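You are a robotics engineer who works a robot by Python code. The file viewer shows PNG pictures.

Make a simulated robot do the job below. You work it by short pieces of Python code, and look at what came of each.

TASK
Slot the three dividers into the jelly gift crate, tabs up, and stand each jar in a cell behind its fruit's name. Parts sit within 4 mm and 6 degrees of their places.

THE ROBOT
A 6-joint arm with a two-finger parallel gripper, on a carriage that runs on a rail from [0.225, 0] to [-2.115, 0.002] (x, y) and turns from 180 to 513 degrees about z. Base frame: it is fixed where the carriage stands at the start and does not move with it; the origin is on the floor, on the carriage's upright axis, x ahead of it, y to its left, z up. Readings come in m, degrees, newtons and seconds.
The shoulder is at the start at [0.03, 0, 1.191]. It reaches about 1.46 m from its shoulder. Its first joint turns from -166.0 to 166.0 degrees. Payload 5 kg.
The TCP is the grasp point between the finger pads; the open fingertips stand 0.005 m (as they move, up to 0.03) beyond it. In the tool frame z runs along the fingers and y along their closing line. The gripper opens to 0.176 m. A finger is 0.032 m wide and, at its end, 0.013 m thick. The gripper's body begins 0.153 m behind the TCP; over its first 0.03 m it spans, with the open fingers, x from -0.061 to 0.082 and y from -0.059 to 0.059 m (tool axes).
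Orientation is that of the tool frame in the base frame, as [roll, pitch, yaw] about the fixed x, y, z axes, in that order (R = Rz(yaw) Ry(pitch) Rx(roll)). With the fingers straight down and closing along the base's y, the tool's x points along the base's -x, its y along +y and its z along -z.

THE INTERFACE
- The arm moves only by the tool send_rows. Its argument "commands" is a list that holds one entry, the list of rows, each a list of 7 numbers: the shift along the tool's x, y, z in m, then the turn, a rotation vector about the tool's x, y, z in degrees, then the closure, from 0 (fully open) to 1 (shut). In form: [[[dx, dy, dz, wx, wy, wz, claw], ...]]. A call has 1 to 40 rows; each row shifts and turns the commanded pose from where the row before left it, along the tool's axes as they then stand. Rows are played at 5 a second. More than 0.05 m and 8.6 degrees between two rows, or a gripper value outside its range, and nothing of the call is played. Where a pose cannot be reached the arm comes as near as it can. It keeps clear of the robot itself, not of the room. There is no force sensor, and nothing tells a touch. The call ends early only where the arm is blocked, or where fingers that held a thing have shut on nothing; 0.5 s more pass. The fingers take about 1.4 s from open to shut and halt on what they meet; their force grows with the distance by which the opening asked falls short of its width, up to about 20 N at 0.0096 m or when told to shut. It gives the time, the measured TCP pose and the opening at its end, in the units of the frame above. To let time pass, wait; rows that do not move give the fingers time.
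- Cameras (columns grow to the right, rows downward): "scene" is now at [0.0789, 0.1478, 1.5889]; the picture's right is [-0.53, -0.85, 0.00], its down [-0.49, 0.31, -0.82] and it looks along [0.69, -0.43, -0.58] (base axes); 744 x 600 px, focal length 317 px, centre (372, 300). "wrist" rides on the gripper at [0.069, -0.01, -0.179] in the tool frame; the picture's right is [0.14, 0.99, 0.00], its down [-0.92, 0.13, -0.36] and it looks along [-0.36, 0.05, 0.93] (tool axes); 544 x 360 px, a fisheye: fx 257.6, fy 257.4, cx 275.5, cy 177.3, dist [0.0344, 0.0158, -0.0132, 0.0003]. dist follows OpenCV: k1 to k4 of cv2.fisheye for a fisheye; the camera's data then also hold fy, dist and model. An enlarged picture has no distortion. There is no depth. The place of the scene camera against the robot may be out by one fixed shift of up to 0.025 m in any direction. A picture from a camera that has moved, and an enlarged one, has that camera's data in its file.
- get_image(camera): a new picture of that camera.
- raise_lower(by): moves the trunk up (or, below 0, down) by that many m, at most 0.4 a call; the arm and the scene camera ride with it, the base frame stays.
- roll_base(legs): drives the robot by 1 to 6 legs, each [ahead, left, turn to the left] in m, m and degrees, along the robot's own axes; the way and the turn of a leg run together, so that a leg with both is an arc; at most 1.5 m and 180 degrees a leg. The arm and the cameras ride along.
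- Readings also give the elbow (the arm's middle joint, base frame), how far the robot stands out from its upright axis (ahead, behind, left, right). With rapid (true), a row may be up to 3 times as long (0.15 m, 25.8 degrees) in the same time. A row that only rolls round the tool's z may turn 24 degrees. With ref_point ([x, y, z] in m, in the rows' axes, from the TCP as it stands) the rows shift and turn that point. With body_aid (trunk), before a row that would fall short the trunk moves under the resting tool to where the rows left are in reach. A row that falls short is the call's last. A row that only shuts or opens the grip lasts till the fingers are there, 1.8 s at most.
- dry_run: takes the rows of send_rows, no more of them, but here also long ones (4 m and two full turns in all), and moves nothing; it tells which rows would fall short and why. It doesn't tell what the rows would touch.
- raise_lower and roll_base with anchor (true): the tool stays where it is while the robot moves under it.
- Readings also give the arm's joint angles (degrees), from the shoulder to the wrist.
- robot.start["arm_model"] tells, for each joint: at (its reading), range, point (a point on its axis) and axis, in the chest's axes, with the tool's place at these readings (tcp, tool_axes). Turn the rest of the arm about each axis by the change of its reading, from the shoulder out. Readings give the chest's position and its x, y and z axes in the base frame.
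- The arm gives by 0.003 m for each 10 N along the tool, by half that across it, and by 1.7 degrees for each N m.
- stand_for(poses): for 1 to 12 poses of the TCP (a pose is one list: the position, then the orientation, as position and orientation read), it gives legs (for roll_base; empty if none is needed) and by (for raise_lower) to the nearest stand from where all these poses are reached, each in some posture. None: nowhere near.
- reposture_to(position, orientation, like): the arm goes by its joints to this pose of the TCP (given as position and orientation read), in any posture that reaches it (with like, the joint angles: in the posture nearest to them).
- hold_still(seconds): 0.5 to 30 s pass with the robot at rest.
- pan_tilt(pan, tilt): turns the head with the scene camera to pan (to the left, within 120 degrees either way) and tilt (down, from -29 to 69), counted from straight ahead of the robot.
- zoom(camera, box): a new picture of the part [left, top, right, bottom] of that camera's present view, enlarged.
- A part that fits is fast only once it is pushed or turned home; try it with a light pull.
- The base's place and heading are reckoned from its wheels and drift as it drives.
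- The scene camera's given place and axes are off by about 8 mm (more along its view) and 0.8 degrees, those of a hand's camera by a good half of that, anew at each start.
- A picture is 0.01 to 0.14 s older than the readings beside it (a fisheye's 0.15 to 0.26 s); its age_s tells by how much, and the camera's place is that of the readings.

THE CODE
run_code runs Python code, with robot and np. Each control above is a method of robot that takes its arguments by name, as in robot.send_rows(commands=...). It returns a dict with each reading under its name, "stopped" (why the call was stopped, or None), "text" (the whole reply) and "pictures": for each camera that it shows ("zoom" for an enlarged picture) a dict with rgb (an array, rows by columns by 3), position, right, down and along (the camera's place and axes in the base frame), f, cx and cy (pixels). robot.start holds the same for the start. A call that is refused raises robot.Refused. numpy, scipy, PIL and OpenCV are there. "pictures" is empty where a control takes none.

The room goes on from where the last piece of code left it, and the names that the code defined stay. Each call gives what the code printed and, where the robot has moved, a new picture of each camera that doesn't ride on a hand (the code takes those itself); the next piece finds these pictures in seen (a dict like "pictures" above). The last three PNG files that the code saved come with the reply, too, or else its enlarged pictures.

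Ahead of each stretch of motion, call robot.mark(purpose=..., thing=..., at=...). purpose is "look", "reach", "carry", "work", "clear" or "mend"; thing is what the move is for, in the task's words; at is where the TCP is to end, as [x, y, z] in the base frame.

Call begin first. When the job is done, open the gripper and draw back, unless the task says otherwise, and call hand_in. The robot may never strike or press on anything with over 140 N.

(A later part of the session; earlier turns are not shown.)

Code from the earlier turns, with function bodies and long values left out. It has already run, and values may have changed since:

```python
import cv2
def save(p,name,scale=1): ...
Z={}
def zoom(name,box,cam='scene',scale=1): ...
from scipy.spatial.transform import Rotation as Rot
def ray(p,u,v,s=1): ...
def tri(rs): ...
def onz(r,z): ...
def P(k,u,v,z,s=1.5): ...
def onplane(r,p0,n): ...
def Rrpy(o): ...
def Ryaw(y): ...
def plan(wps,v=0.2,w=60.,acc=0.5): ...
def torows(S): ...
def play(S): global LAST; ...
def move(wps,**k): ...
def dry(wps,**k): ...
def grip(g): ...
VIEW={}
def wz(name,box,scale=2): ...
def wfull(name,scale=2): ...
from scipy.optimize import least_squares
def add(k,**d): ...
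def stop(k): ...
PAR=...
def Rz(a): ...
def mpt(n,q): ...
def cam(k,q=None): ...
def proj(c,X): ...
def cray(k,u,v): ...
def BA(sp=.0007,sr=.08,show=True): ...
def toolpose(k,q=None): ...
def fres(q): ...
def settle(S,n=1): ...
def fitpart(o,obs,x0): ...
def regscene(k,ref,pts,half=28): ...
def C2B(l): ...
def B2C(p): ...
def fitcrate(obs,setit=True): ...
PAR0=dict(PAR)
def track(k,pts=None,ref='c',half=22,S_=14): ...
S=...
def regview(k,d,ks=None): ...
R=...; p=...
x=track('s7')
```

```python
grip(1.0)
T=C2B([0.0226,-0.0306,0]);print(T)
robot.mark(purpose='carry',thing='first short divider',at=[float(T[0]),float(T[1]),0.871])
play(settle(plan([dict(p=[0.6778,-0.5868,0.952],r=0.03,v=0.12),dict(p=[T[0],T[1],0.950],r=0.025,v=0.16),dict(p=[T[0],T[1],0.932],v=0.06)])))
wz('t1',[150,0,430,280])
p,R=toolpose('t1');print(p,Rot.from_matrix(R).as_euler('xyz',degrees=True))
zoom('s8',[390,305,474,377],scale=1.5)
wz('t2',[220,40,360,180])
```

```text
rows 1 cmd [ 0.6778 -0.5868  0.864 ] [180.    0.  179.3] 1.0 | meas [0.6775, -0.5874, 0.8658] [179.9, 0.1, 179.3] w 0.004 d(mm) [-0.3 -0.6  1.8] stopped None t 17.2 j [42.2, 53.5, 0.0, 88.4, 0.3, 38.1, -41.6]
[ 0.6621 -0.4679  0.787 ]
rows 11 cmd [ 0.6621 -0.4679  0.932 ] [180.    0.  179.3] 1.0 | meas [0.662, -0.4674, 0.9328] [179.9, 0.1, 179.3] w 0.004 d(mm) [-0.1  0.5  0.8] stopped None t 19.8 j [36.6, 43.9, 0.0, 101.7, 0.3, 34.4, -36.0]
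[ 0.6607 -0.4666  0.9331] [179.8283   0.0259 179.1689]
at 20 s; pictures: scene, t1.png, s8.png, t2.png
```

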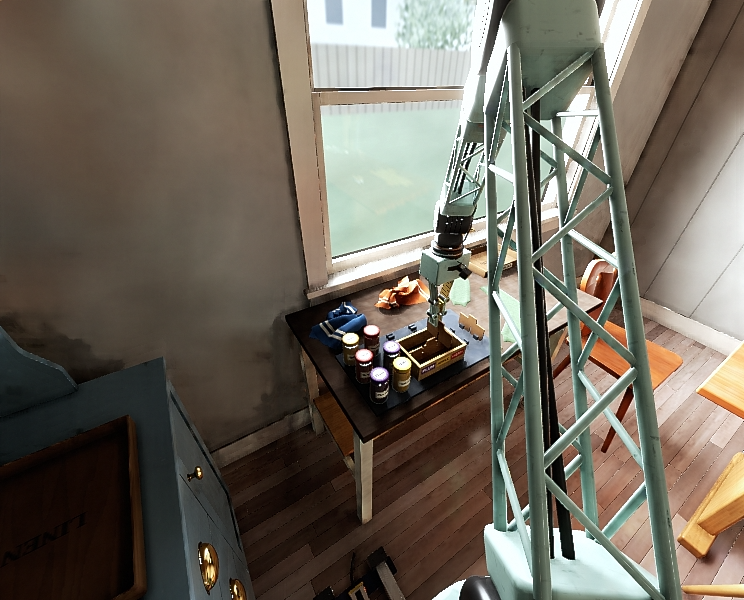

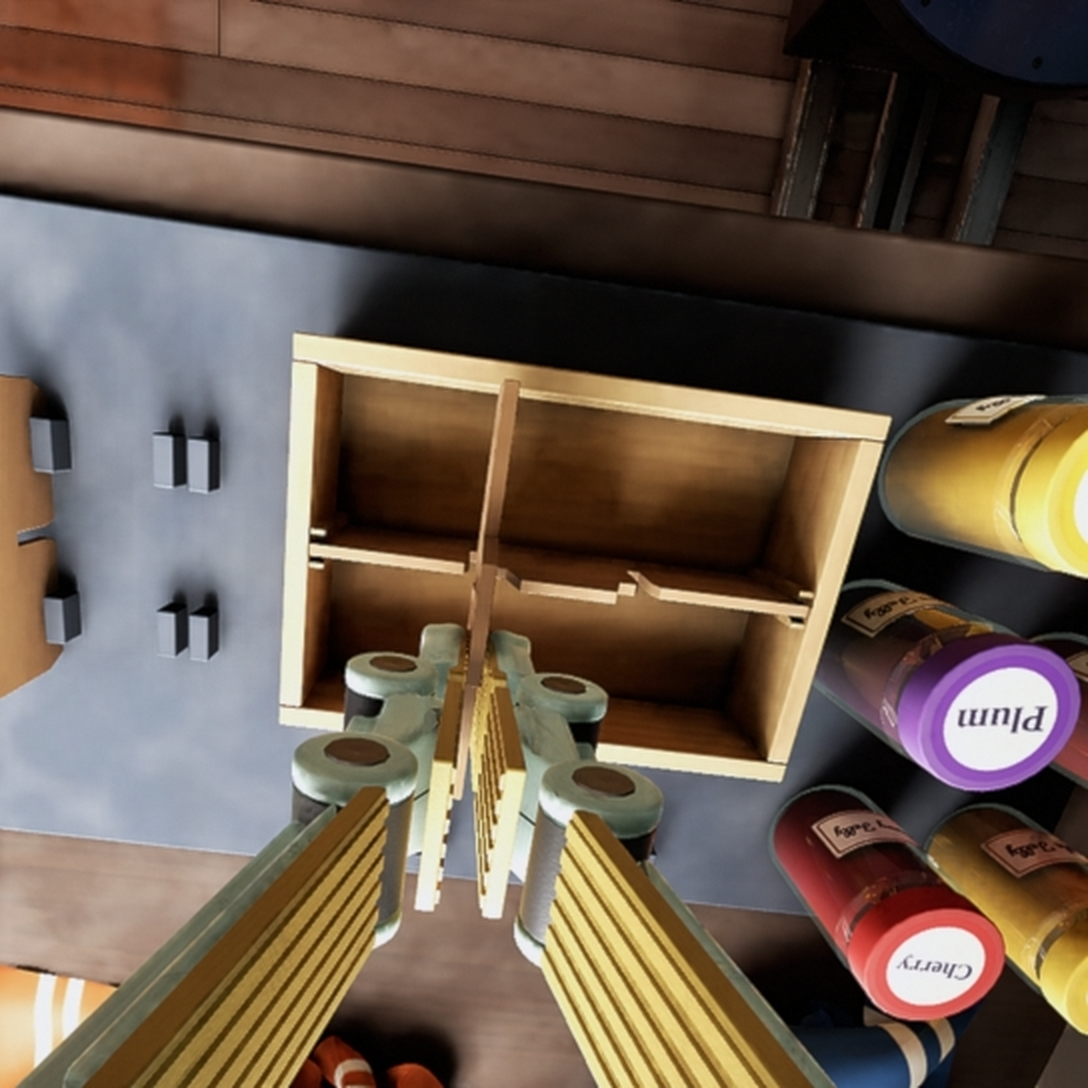

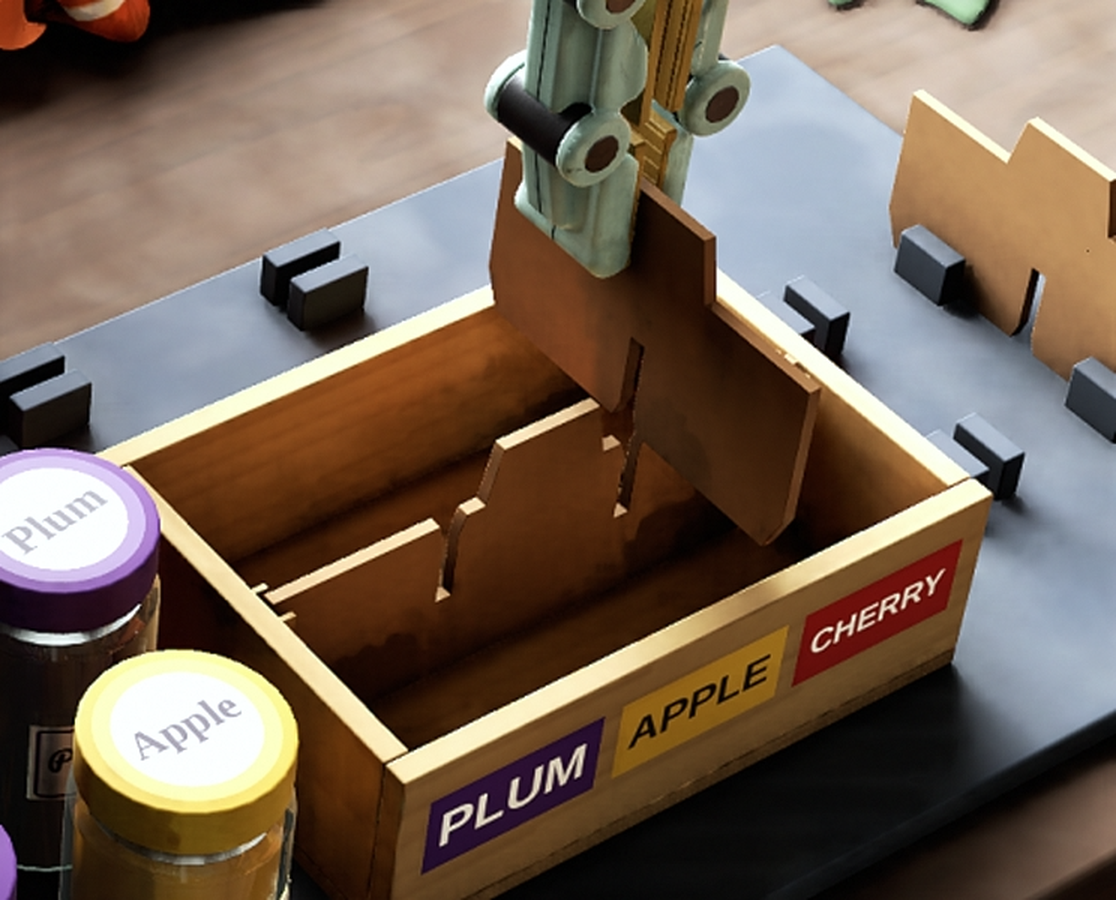

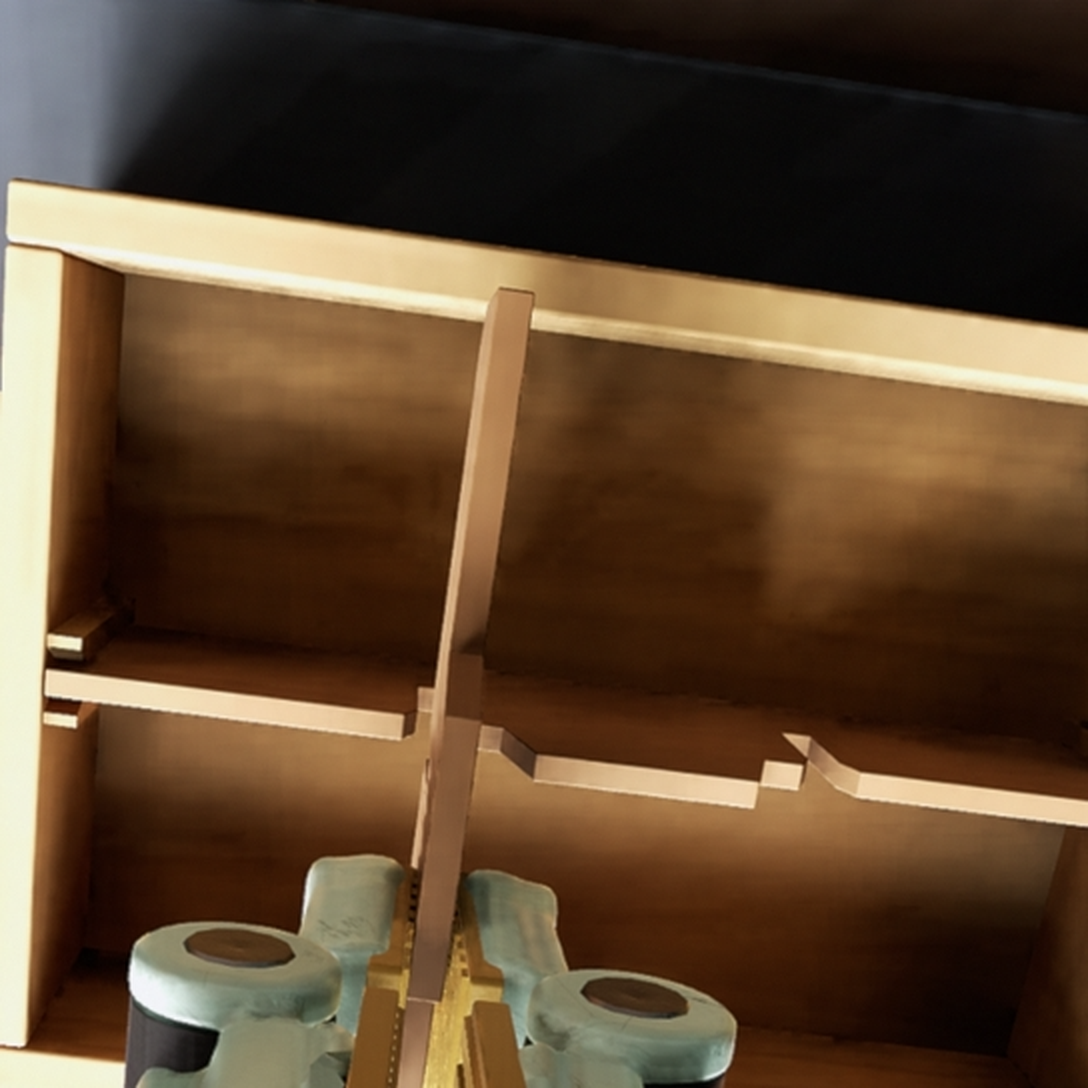

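```python
p,R=regview('t1',{'t1':dict(c_o_FC=(294,333),c_o_FP=(891,417),c_o_BP=(782,781),c_o_BC=(279,724),c_i_FC=(316,364),c_i_FP=(859,439),c_i_BP=(765,762),c_i_BC=(301,707)),'t2':dict(c_o_FC=(9,179),c_i_FC=(62,252))})
xl=fitpart('L',{'s7':dict(e_PF=(273,417),e_PB=(265,408),e_CF=(799,174),e_CB=(790,166),t_PF=(504,261),t_PB=(496,253),t_CF=(600,218),t_CB=(591,210)),'t2':dict(e_CF=(48,669),e_CB=(46,696),t_CF=(537,754),t_CB=(533,780),t_PF=(758,782),t_PB=(755,808)),'t1':dict(e_PF=(808,604),e_PB=(805,616))},[.64,-.437,.795])
xs=fitpart('S1',{'s8':dict(e_FP=(811,394),e_FC=(820,387),t_FP=(706,240),t_FC=(716,235),e_BP=(508,140),s_BP=(632,337),s_FP=(643,348)),'t2':dict(e_FC=(499,288),e_FP=(534,292),t_FC=(447,716),t_FP=(481,720),t_BC=(412,997),t_BP=(441,1000)),'t1':dict(e_BP=(462,799))},[.64,-.467,.855])
Rl=Rot.from_rotvec(xl[3:],degrees=True).as_matrix()
slot=xl[:3]+Rl@[0,-.0306,.056];print('slot top',slot,'offset mm',(xs[:3]-slot)*1000)
print('slot edges',[B2C(onz(cray('t2',*q),PAR['z0']+PAR['tf']+PAR['h'])) for q in [(404,726),(799,776),(857,786)]])
```

```text
view [ 0.0016 -0.0006 -0.0005  0.0108 -0.012   0.0237] res [-0.4  0.3  0.3  0.7 -1.4 -0.2  0.  -2.1  0.8 -0.6  2.2  0.4  1.6 -1.3
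 -0.6 -1.6 -1.   2.5 -0.2 -0.7] 
 tcp [ 0.6624 -0.4671  0.9326] -cmd mm [0.3 0.8 0.6] [179.8174   0.0377 179.1926]
bottom centre [ 0.6393 -0.4373  0.7931] rot [-0.1435  0.4114 -0.4181] rel crate mm [-0.57 -0.3  -1.27] dyaw 0.18 res [ 0.3  0.3 -0.4  0.6 -1.6 -0.6 -1.9 -0.2  0.6  0.3 -0.5  0.1 -0.5 -0.3
 -0.7 -0.2 -1.5  0.4 -0.6 -2.2 -0.1  0.5  0.1 -0.3  0.6  0.  -1.3 -1.
  1.1  2.1  1.2 -0.  -0.1  0.2]
bottom centre [ 0.6388 -0.4661  0.8545] rot [ 0.4848  0.1609 -0.6858] rel crate mm [ -0.76 -29.07  60.11] dyaw -0.08 res [-1.1 -2.   0.9 -0.  -2.1  0.3 -1.1  0.6 -2.1 -0.2 -0.9 -0.5  1.3 -0.3
  0.6 -0.2 -0.6  0.6  0.2 -1.8  0.3 -1.3 -2.4 -0.   0.7  1.   0.3 -0.9
  0.2  0.1]
slot top [ 0.6395 -0.4678  0.8492] offset mm [-0.6698  1.6899  5.3122]
slot edges [array([-0.0003, -0.035 ,  0.0633]), array([-0.0004,  0.0254,  0.0633]), array([-0.    ,  0.0344,  0.0633])]
at 20 s; pictures: none, as the robot has not moved
```

```python
X,Y=0.6629,-0.4693
robot.mark(purpose='carry',thing='first short divider',at=[X,Y,0.869])
play(settle(plan([dict(p=[X,Y,0.926],r=0.003,v=0.03),dict(p=[X,Y,0.913],r=0.002,v=0.03),dict(p=[X,Y,0.878],r=0.002,v=0.05),dict(p=[X,Y,0.869],v=0.025)])))
wz('u1',[130,0,470,300])
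p,R=toolpose('u1');print(p,Rot.from_matrix(R).as_euler('xyz',degrees=True))
zoom('s9',[390,305,474,377],scale=1.5);x=track('s9')
```

```text
rows 10 cmd [ 0.6629 -0.4693  0.869 ] [180.    0.  179.3] 1.0 | meas [0.6623, -0.4679, 0.8697] [179.8, 0.1, 179.3] w 0.004 d(mm) [-0.6  1.4  0.7] stopped None t 21.8 j [36.6, 48.3, 0.0, 101.9, 0.3, 29.9, -36.1]
[ 0.6613 -0.468   0.8711] [179.832   -0.0497 179.1742]
crate by scene [ 0.6398 -0.4372 -0.6206] 6 max res 0.12
at 22 s; pictures: scene, u1.png, s9.png
```

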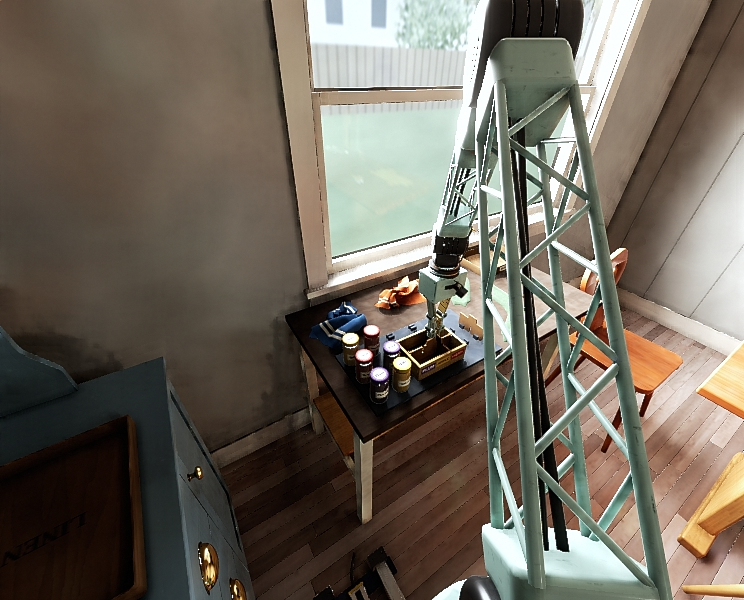

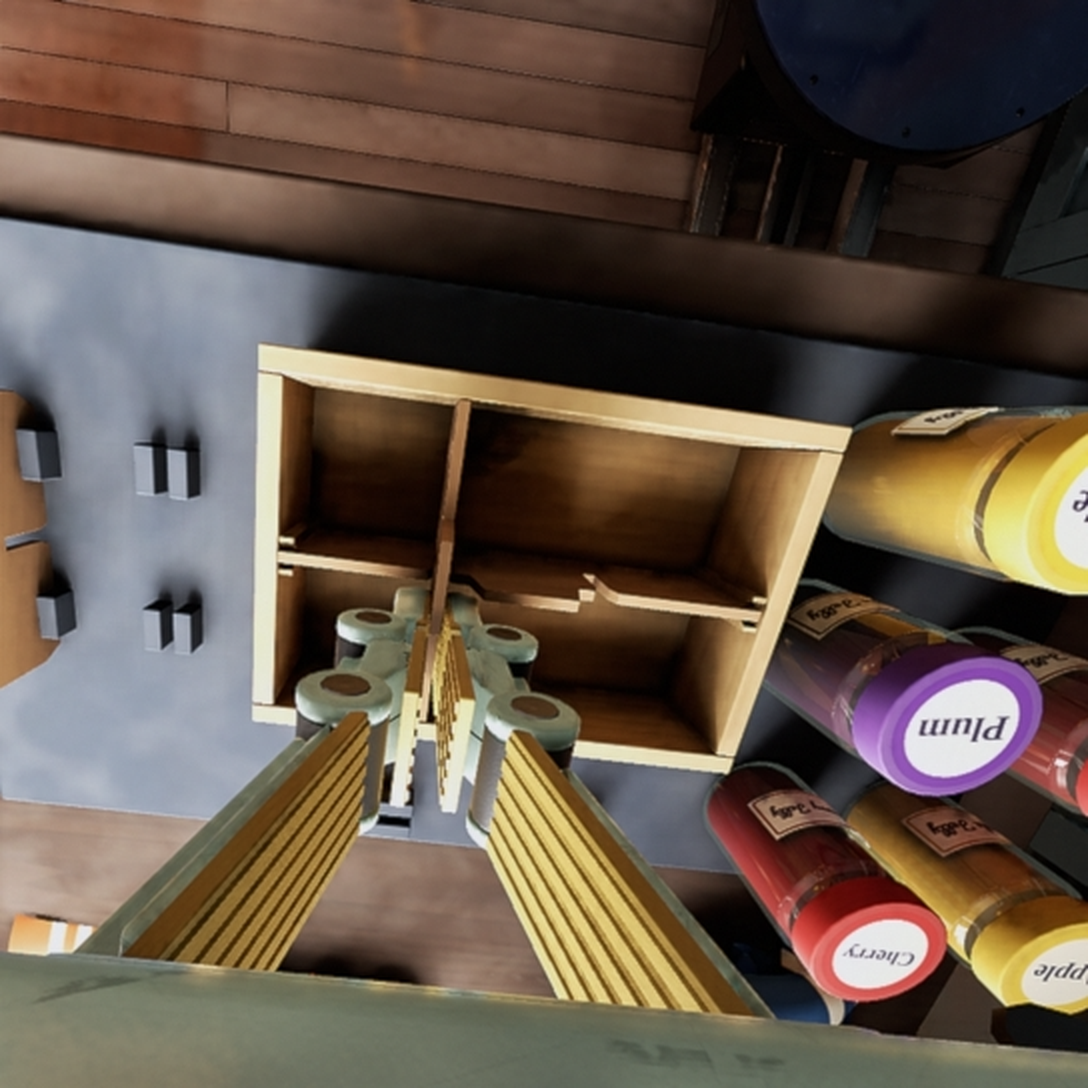

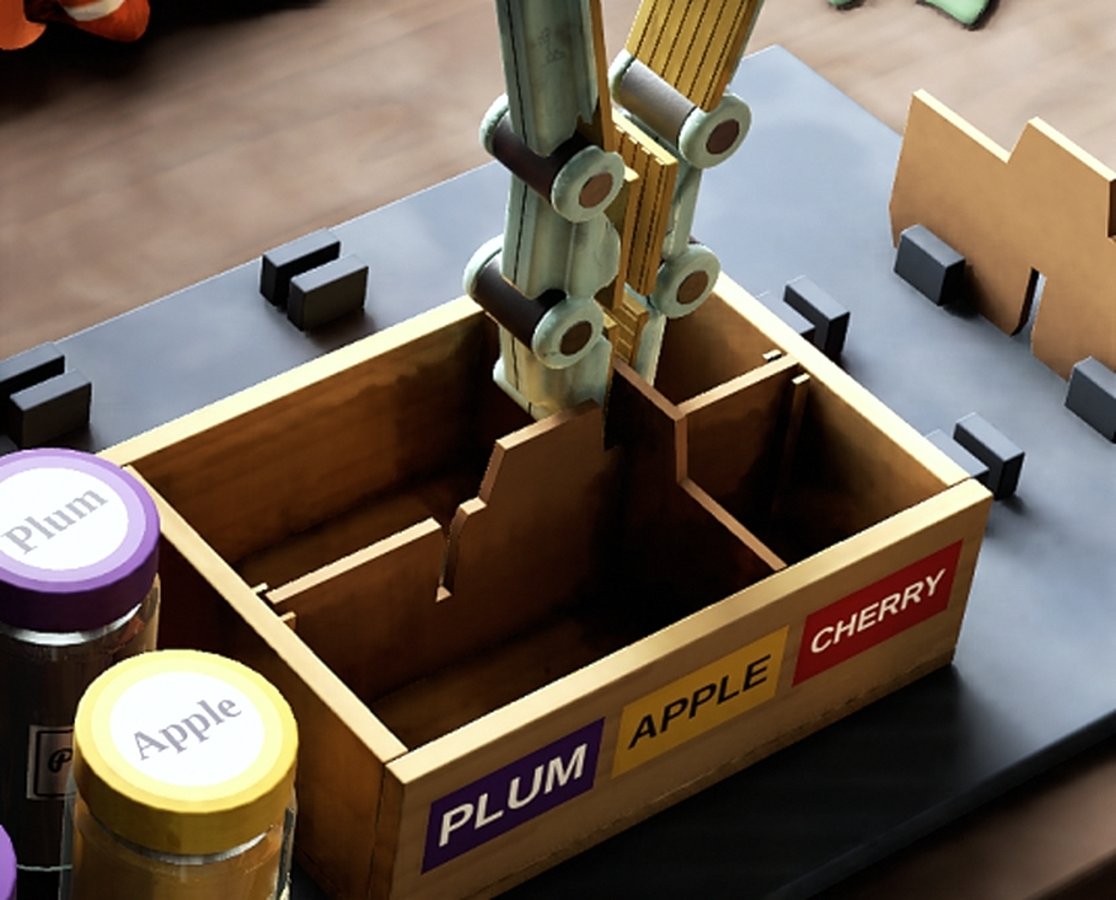

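```python
PAR.update(cx=x[0],cy=x[1],ca=x[2])
p,R=regview('u1',{'u1':dict(c_o_FC=(259,344),c_o_FP=(852,428),c_o_BP=(729,773),c_o_BC=(251,720),c_i_FC=(282,375),c_i_FP=(820,451),c_i_BP=(715,755),c_i_BC=(272,705))})
xs=fitpart('S1',{'s9':dict(e_FP=(778,572),e_FC=(787,566),t_FP=(676,421),t_FC=(686,416)),'u1':dict(e_FC=(457,399),e_FP=(471,401),t_FC=(440,541),t_FP=(453,543))},[.64,-.467,.795])
if abs(xs[2]-PAR['z0']-PAR['tf'])<0.0022:
    robot.mark(purpose='clear',thing='first short divider',at=[X,Y,0.925])
    grip(0.86)
    robot.mark(purpose='reach',thing='second short divider',at=[0.6772,-0.6465,0.864])
    move([dict(p=[X,Y,0.932],r=0.022,v=0.12),dict(p=[0.6772,-0.6465,0.928],g=0.84,r=0.025,v=0.2),dict(p=[0.6772,-0.6465,0.864],v=0.1)])
    r=grip(1.0)
    if 0.002<r['grip_width']<0.006:
        X,Y=0.6634,-0.4081
        robot.mark(purpose='carry',thing='second short divider',at=[X,Y,0.871])
        play(settle(plan([dict(p=[0.6772,-0.6465,0.965],r=0.04,v=0.12),dict(p=[X,Y,0.968],r=0.014,v=0.2),dict(p=[X,Y,0.932],v=0.06)])))
        wz('v1',[150,0,430,280])
        zoom('s10',[390,305,474,377],scale=1.5)
        wz('v2',[220,40,360,180])
```

```text
view [ 0.0011 -0.0004  0.0005  0.0079 -0.005  -0.0053] res [-1.3  0.7  0.1  1.2 -0.9  0.1  0.9 -0.5 -0.5  0.1  1.1 -0.3  0.6 -0.2
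 -0.1 -0.7] 
 tcp [ 0.6624 -0.4683  0.8716] -cmd mm [-0.5  1.   2.6] [179.824   -0.0448 179.1689]
bottom centre [ 0.6388 -0.468   0.7927] rot [ 0.2988  0.2107 -0.9192] rel crate mm [ -0.65 -30.81  -1.66] dyaw -0.3 res [-1.1 -1.2  0.6 -0.3 -0.4  0.2  0.2  0.5  1.4  0.7 -1.5  0.4  0.9 -1.
 -0.9 -1.5  0.1  0.1]
rows 1 cmd [ 0.6629 -0.4693  0.869 ] [180.    0.  179.3] 0.86 | meas [0.6619, -0.4688, 0.8691] [179.8, 0.1, 179.3] w 0.0247 d(mm) [-1.   0.5  0.1] stopped None t 22.6 j [36.6, 48.4, 0.0, 102.0, 0.4, 29.7, -36.2]
rows 11 cmd [ 0.6772 -0.6465  0.864 ] [180.    0.  179.3] 0.84 | meas [0.6778, -0.6464, 0.8637] [179.8, 0.1, 179.3] w 0.0279 d(mm) [ 0.6  0.1 -0.3] stopped None t 25.3 j [45.0, 56.3, 0.0, 81.4, 0.2, 42.4, -44.4]
rows 1 cmd [ 0.6772 -0.6465  0.864 ] [180.    0.  179.3] 1.0 | meas [0.6779, -0.6463, 0.8635] [179.8, 0.1, 179.3] w 0.0039 d(mm) [ 0.7  0.2 -0.5] stopped None t 26.0 j [45.0, 56.3, 0.0, 81.4, 0.2, 42.4, -44.4]
rows 15 cmd [ 0.6634 -0.4081  0.932 ] [180.    0.  179.3] 1.0 | meas [0.6641, -0.4059, 0.9328] [179.9, 0.1, 179.3] w 0.0039 d(mm) [0.7 2.2 0.8] stopped None t 29.3 j [32.8, 42.1, 0.0, 106.4, 0.3, 31.5, -32.3]
at 29 s; pictures: scene, v1.png, s10.png, v2.png
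```

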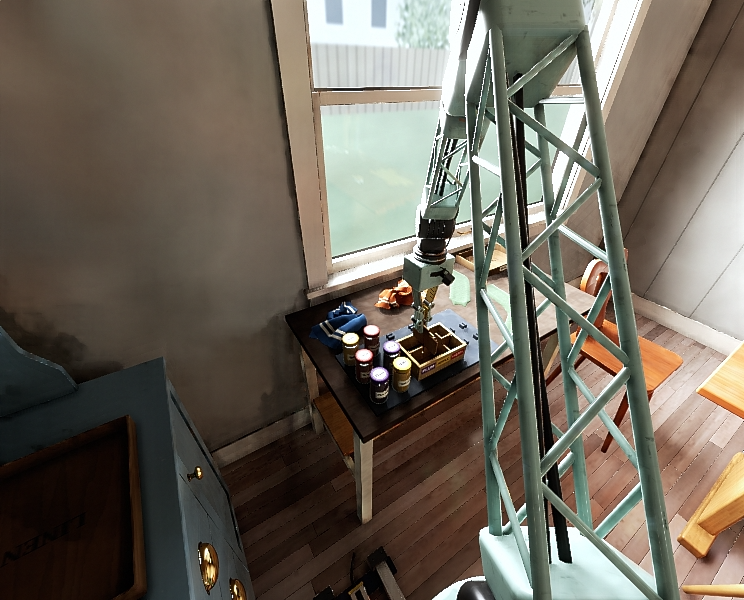

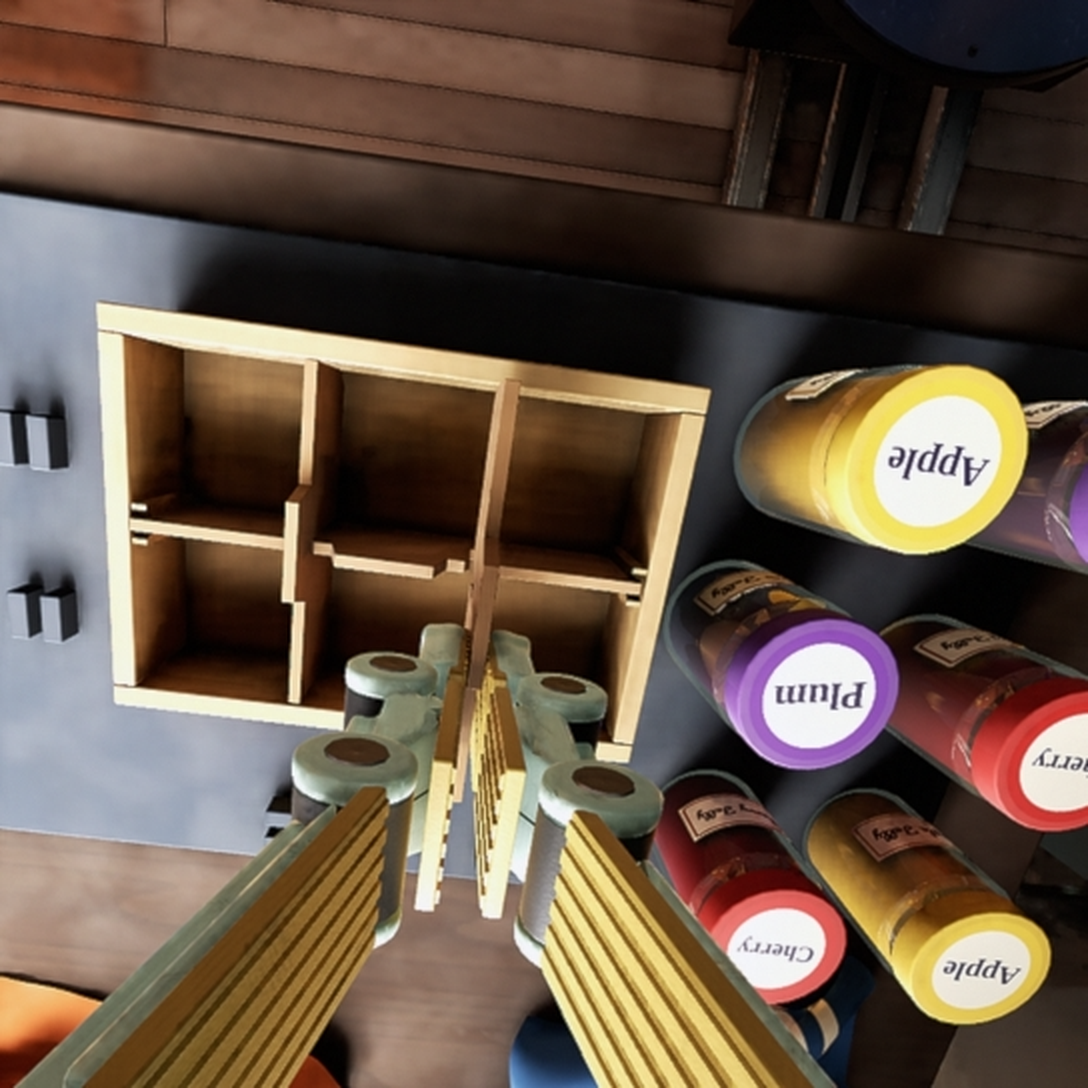

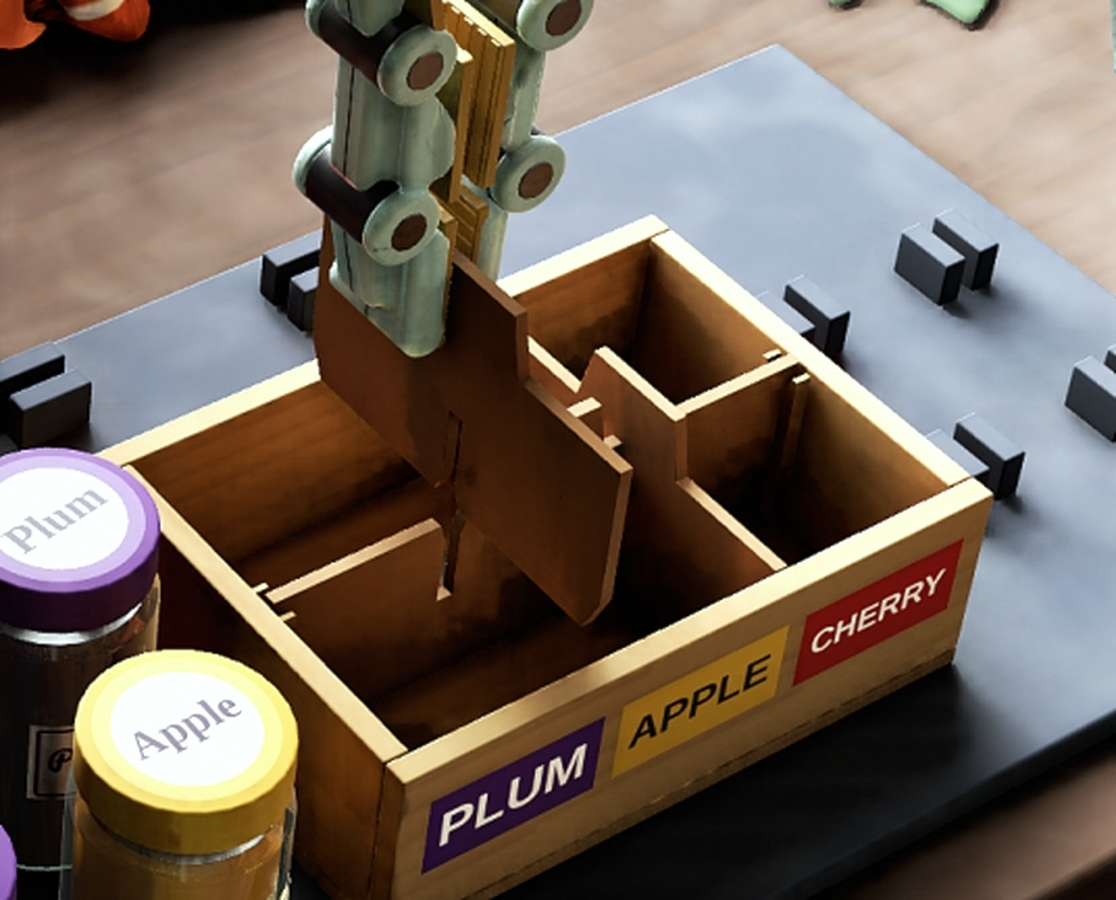

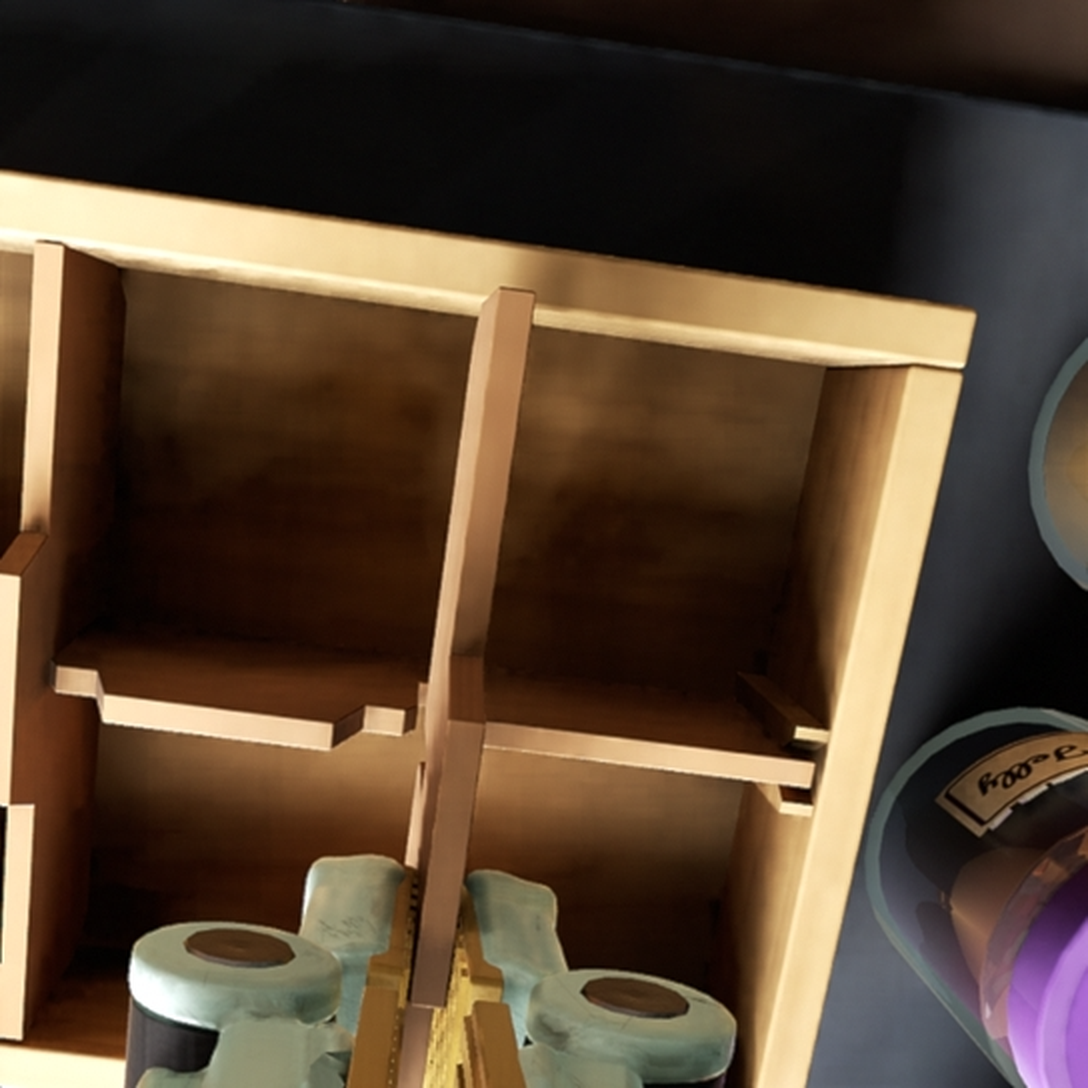

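```python
x=track('s10');PAR.update(cx=x[0],cy=x[1],ca=x[2])
p,R=regview('v1',{'v1':dict(c_o_FC=(97,302),c_o_FP=(711,389),c_o_BP=(629,762),c_o_BC=(114,703),c_i_FC=(124,334),c_i_FP=(681,413),c_i_BP=(612,743),c_i_BC=(135,687)),'v2':dict(c_o_FP=(977,310),c_i_FP=(913,364))})
xs=fitpart('S2',{'s10':dict(e_FP=(621,475),e_FC=(631,468),t_FP=(516,318),t_FC=(526,312),s_BP=(450,409),s_FP=(462,421)),'v2':dict(e_FC=(500,288),e_FP=(536,292),t_FC=(450,719),t_FP=(484,723),t_BC=(415,1003),t_BP=(445,1007)),'v1':dict(e_BP=(462,802))},[.64,-.407,.855])
print('slot edges',[B2C(onz(cray('v2',*q),PAR['z0']+PAR['tf']+PAR['h'])) for q in [(404,722),(55,680),(812,774)]])
print('tab',[B2C(onz(cray('v2',*q),PAR['z0']+PAR['tf']+PAR['ht'])) for q in [(104,709),(332,735)]])
print('bottom front edge of -y face',B2C(onz(cray('v2',481,308),xs[2]+.008)),'earlier',B2C(onz(cray('t2',487,308),xs[2]+.008)))
wz('v3',[350,40,520,200]);wz('v4',[340,150,490,300])
```

```text
crate by scene [ 0.6398 -0.437  -0.61  ] 6 max res 0.04
view [ 0.001  -0.0004 -0.0004 -0.0039 -0.0075 -0.0755] res [-0.5  0.3  0.9  0.6  0.   0.8  0.8 -0.8 -1.3 -0.6  2.1 -1.1  1.2 -0.9
  0.  -1.7  0.8  1.9 -2.2 -0.4] 
 tcp [ 0.6639 -0.4065  0.9312] -cmd mm [ 0.5  1.6 -0.8] [179.8231  -0.0451 179.2034]
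bottom centre [ 0.6406 -0.4069  0.856 ] rot [-0.8421 -0.2197 -0.7151] rel crate mm [ 0.46 30.13 61.54] dyaw -0.11 res [-1.3 -0.5  0.4  0.9 -2.2 -0.9 -0.6 -0.  -0.9  1.3 -0.   1.2  0.1 -1.3
 -1.8 -0.5  1.  -1.3  1.5 -0.9 -2.6  1.6 -0.   1.5 -0.3  1.  -0.4 -0.1]
slot edges [array([-0.0004,  0.0255,  0.0633]), array([ 0.    , -0.0265,  0.0633]), array([-0.0005,  0.0875,  0.0633])]
tab [array([-0.0001, -0.0162,  0.0815]), array([-0.0006,  0.0155,  0.0815])]
bottom front edge of -y face [-0.0576  0.0287  0.077 ] earlier [-0.0585 -0.0311  0.077 ]
at 29 s; pictures: v3.png, v4.png
```

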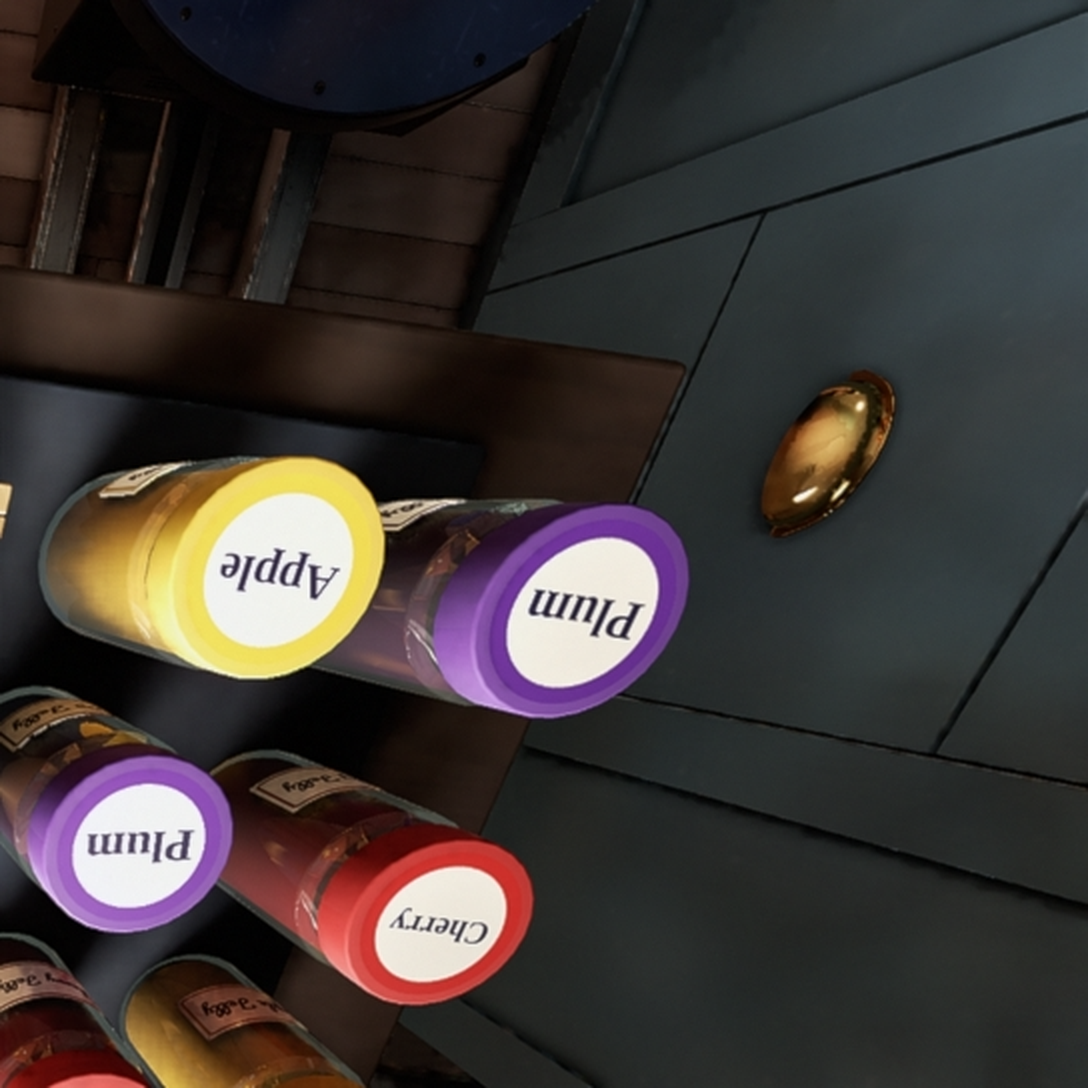

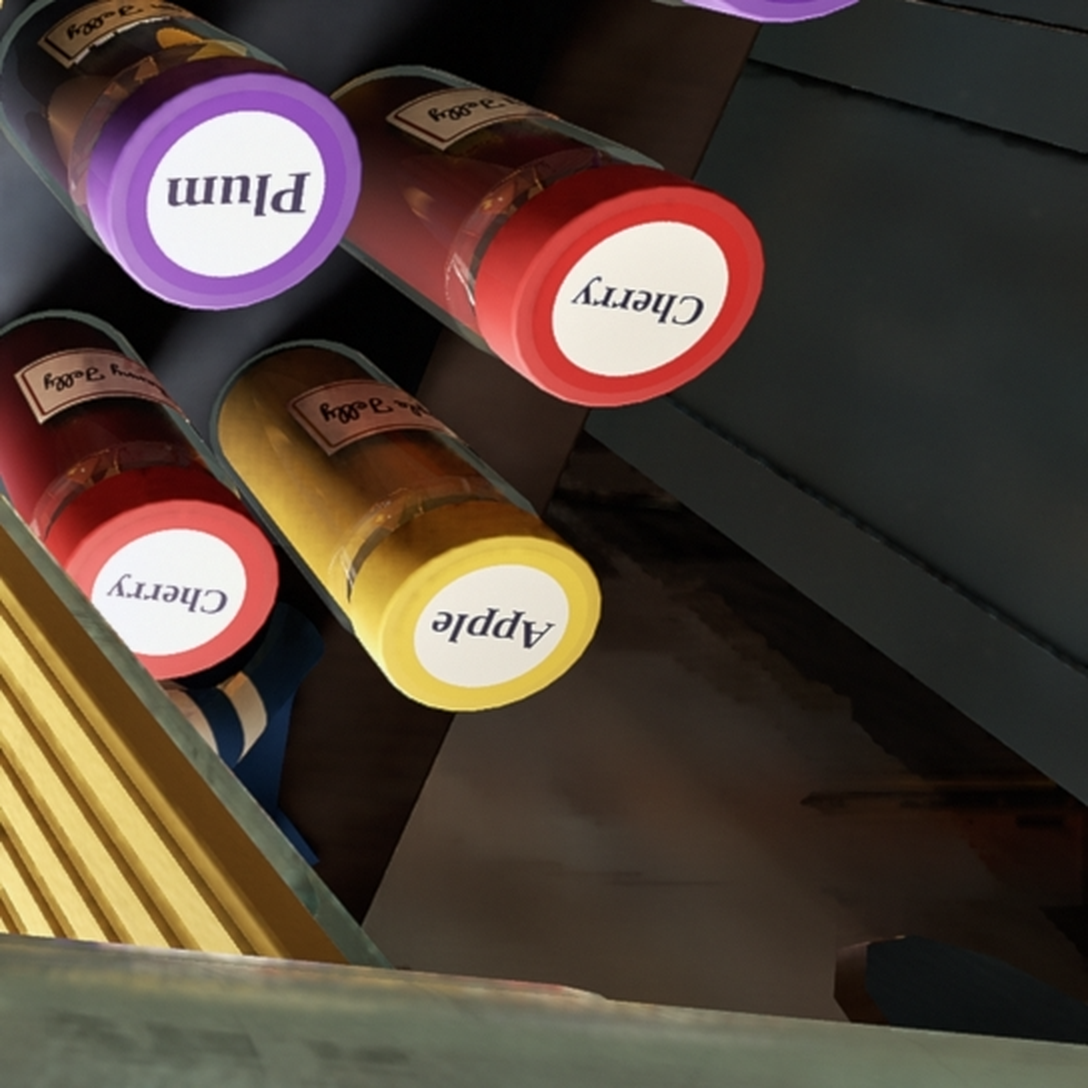

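```python
X,Y=0.6629,-0.4084
robot.mark(purpose='carry',thing='second short divider',at=[X,Y,0.869])
play(settle(plan([dict(p=[X,Y,0.926],r=0.003,v=0.03),dict(p=[X,Y,0.913],r=0.002,v=0.03),dict(p=[X,Y,0.878],r=0.002,v=0.05),dict(p=[X,Y,0.8688],v=0.025)])))
wz('x1',[110,0,470,300])
p,R=toolpose('x1');print(p,Rot.from_matrix(R).as_euler('xyz',degrees=True))
zoom('s11',[390,305,474,377],scale=1.5);x=track('s11')
```

```text
rows 10 cmd [ 0.6629 -0.4084  0.8688] [180.    0.  179.3] 1.0 | meas [0.6627, -0.4077, 0.8685] [179.7, 0.0, 179.3] w 0.0039 d(mm) [-0.2  0.7 -0.3] stopped None t 31.4 j [32.9, 46.8, 0.0, 106.8, 0.4, 26.6, -32.6]
[ 0.662  -0.4065  0.8687] [179.8042  -0.1977 179.1386]
crate by scene [ 0.6387 -0.4369 -0.4092] 6 max res 0.3
at 31 s; pictures: scene, x1.png, s11.png
```

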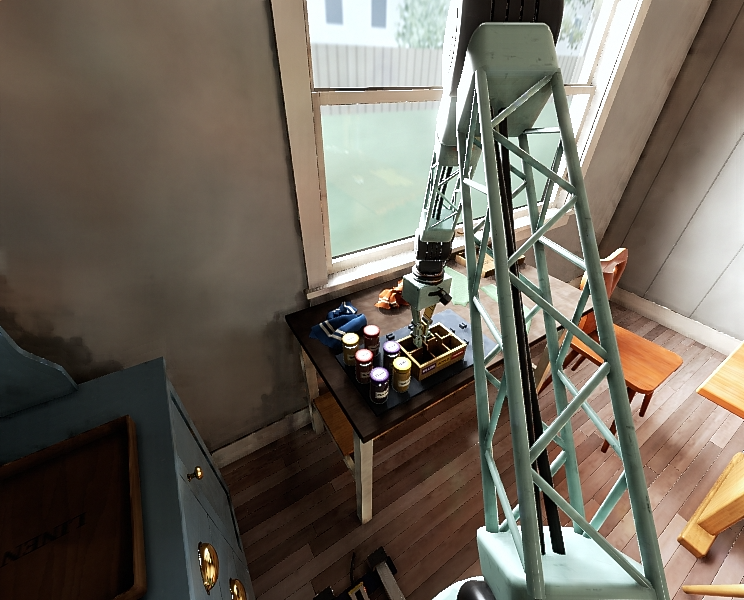

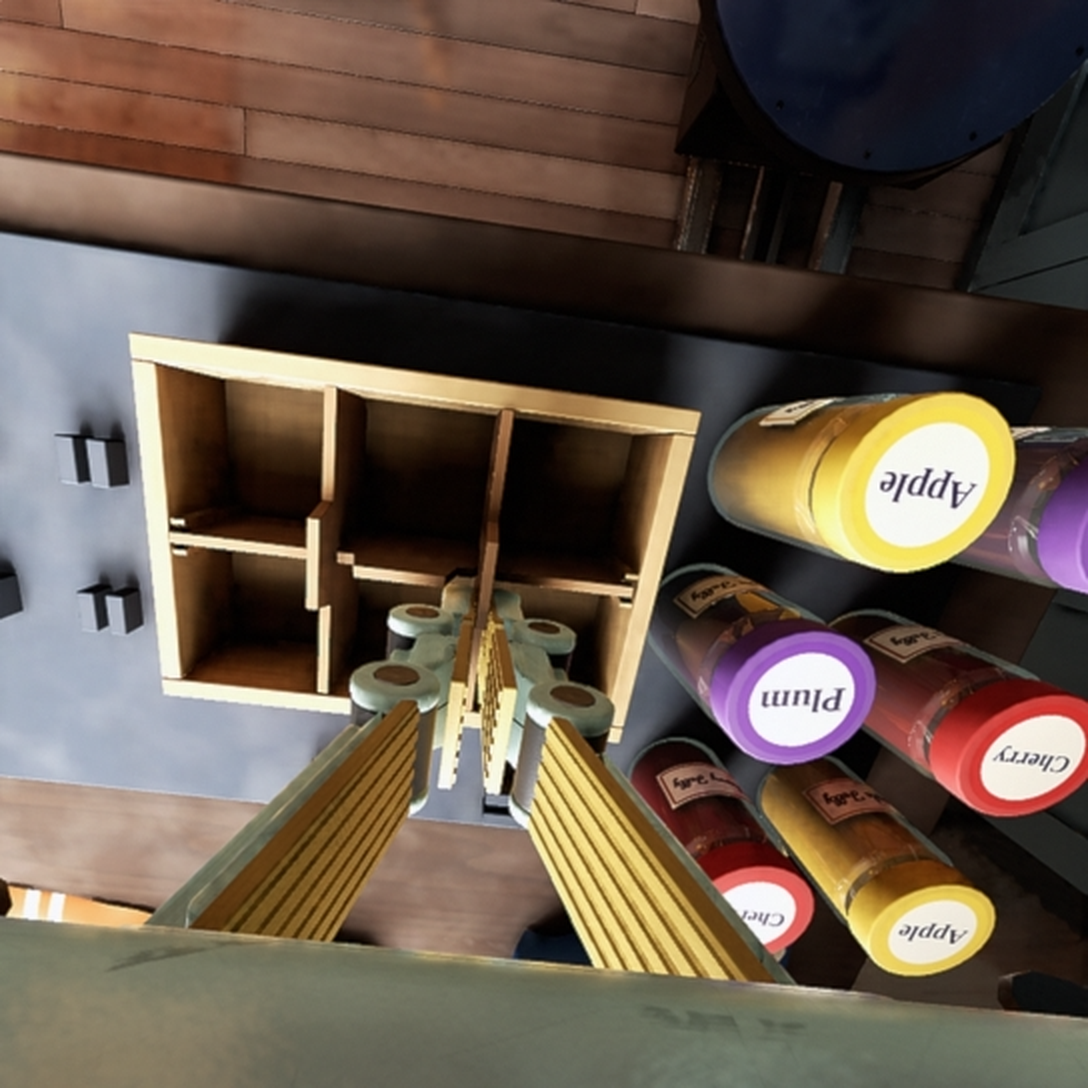

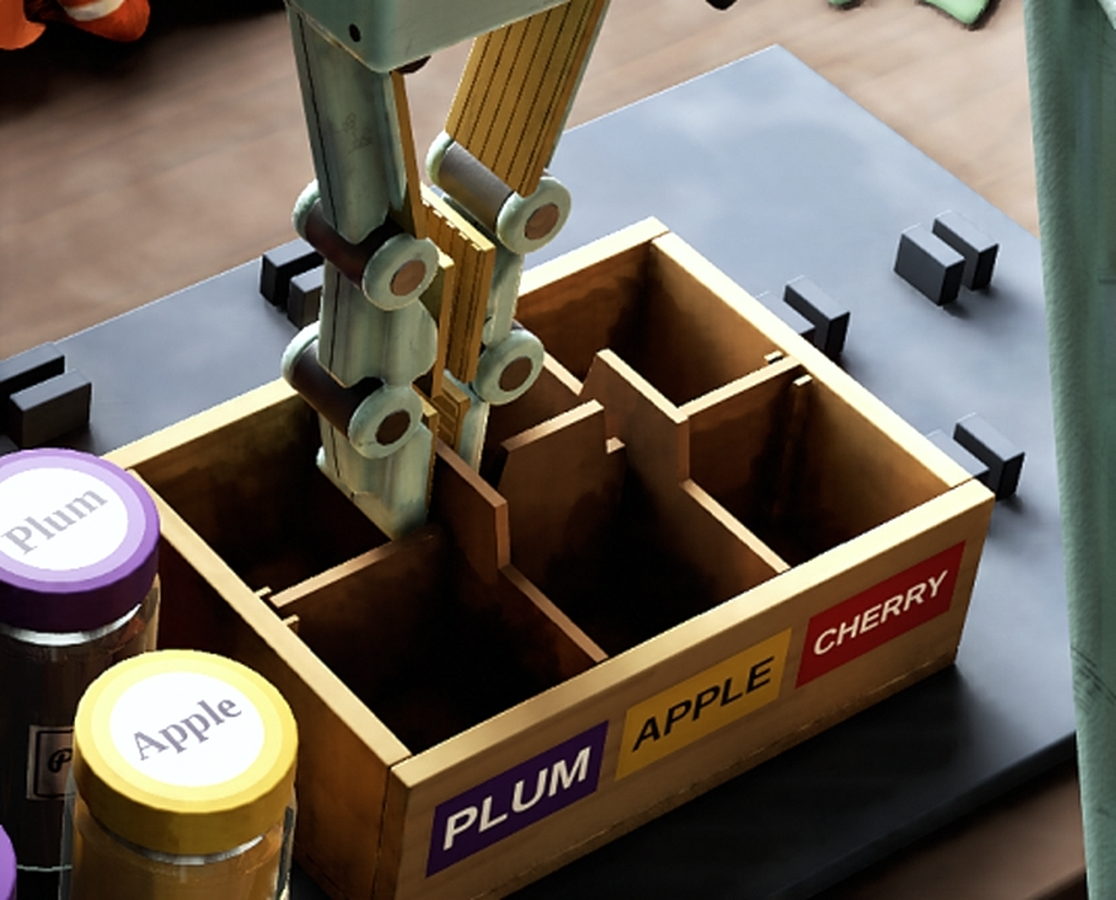

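```python
PAR.update(cx=x[0],cy=x[1],ca=x[2])
p,R=regview('x1',{'x1':dict(c_o_FC=(129,333),c_o_FP=(701,411),c_o_BP=(620,744),c_o_BC=(164,693),c_i_FC=(155,364),c_i_FP=(673,434),c_i_BC=(182,679))})
xs=fitpart('S2',{'s11':dict(e_FP=(599,663),e_FC=(609,657),t_FP=(497,507),t_FC=(508,502)),'x1':dict(e_FC=(501,409),e_FP=(514,411),t_FC=(486,543),t_FP=(499,545))},[.64,-.407,.795])
def disc(k,u,v,rad=130):
    """outline (in shown pixels) of the white lid label near (u,v)"""
    c=cam(k);s=c['s'];im=cv2.resize(np.asarray(Z[k]['rgb']).astype(np.uint8),None,fx=s,fy=s,interpolation=cv2.INTER_CUBIC)
    mn=cv2.GaussianBlur(im.min(axis=2).astype(np.float32),(0,0),0.8)
    u=int(u);v=int(v);w=np.percentile(mn[max(v-30,0):v+30,max(u-30,0):u+30],75)
    m=(mn>w-(14 if k not in VIEW else 45)).astype(np.uint8)
    msk=np.zeros_like(m);cv2.circle(msk,(u,v),rad,1,-1);m&=msk
    m=cv2.morphologyEx(m,cv2.MORPH_OPEN,np.ones((3,3),np.uint8))
    n,l=cv2.connectedComponents(m);ls=l[max(v-30,0):v+30,max(u-30,0):u+30];b=np.bincount(ls.ravel());b[0]=0
    cs,_=cv2.findContours((l==b.argmax()).astype(np.uint8),cv2.RETR_EXTERNAL,cv2.CHAIN_APPROX_NONE)
    cc=max(cs,key=len);h=cv2.convexHull(cc)
    return np.array([q[0] for q in cc if cv2.pointPolygonTest(h,(float(q[0][0]),float(q[0][1])),True)<1.5],float)[::3]
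def backz(k,U,z):
    c=cam(k);U=(np.array(U,float)+.5)/c['s']-.5
    d=c['along']+np.outer((U[:,0]-c['cx'])/c['f'],c['right'])+np.outer((U[:,1]-c['cy'])/c['f'],c['down'])
    return c['position']+d*((z-c['position'][2])/d[:,2])[:,None]
def fitdisc(obs,z=None,r=None):
    C={k:disc(k,*q) for k,q in obs.items()};k0=list(C)[0]
    x0=np.r_[backz(k0,C[k0],z or .885).mean(0),.018]
    def res(x): return np.concatenate([(np.linalg.norm(backz(k,U,x[2])[:,:2]-x[:2],axis=1)-x[3])*1000 for k,U in C.items()]+[[(x[2]-z)*1e5] if z else [],[(x[3]-r)*1e5] if r else []])
    s=least_squares(res,x0,loss='soft_l1',f_scale=.3,x_scale='jac');return s.x,float(np.sqrt((s.fun**2).mean()))
JO={'apple1':{'d':(776,391),'v1':(937,460),'v3':(279,569)},'plum1':{'d':(571,487),'v3':(584,612)},'cherry1':{'d':(433,316),'v3':(440,923),'v4':(640,299)},
'apple2':{'d':(311,166),'v1':(982,968),'v4':(492,625)},'cherry2':{'d':(501,90),'v4':(168,592)},'plum2':{'d':(682,239),'v1':(819,695),'v4':(236,193),'m1':(935,227)}}
J={}
for n,o in JO.items():
    x,e=fitdisc(o);J[n]=x;print(n,x,round(e,2))
x=J['plum2']
print('lid r',np.linalg.norm(backz('v4',[(360,175),(300,285),(215,309),(345,118)],x[2]-.002)[:,:2]-x[:2],axis=1))
print('body r',np.linalg.norm(backz('m4',[(503,430),(530,535),(650,603),(580,586)],PAR['z0']+.001)[:,:2]-x[:2],axis=1))
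x=J['apple1'];print('body r',np.linalg.norm(backz('m4',[(180,40),(215,160),(340,234),(430,208)],PAR['z0']+.001)[:,:2]-x[:2],axis=1))
x=J['plum1'];c=cam('d');n=c['position']-x[:3];n[2]=0;n/=np.linalg.norm(n)
print('lid side',[onplane(cray('d',*q),x[:3]+n*.0258,n) for q in [(571,549),(571,580),(571,590),(566,755)]])
```

```text
view [-0.0002 -0.0005  0.002  -0.036  -0.0036 -0.0258] res [-0.1  1.   0.5  1.4 -0.3 -1.  -0.5  0.6 -0.3 -0.9  1.3 -0.8 -1.2 -0. ] 
 tcp [ 0.6619 -0.4072  0.8707] -cmd mm [-1.   1.2  1.9] [179.8401  -0.1935 179.1126]
bottom centre [ 0.6381 -0.4066  0.7934] rot [ 0.201   0.1929 -0.4964] rel crate mm [-0.83 30.23 -0.99] dyaw -0.09 res [-1.6 -1.1 -0.4 -0.5 -1.3 -0.  -1.2 -0.2  0.6  0.  -1.9 -0.5  0.3 -2.4
 -2.2 -3.1  0.1  0.1]
apple1 [ 0.5883 -0.2817  0.887   0.0173] 0.16
plum1 [ 0.5893 -0.2038  0.8866  0.0174] 0.23
cherry1 [ 0.674  -0.2048  0.8868  0.0174] 0.29
apple2 [ 0.7589 -0.2059  0.8869  0.0173] 0.57
cherry2 [ 0.758  -0.2836  0.8873  0.0174] 0.64
plum2 [ 0.6609 -0.2955  0.8873  0.0174] 0.26
lid r [0.0256 0.0272 0.0262 0.0254]
body r [0.026  0.0259 0.0263 0.0262]
body r [0.0268 0.0263 0.0259 0.0261]
lid side [array([ 0.5678, -0.1895,  0.888 ]), array([ 0.5677, -0.1897,  0.8739]), array([ 0.5676, -0.1898,  0.8692]), array([ 0.5676, -0.1897,  0.7885])]
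at 31 s; pictures: none, as the robot has not moved
```

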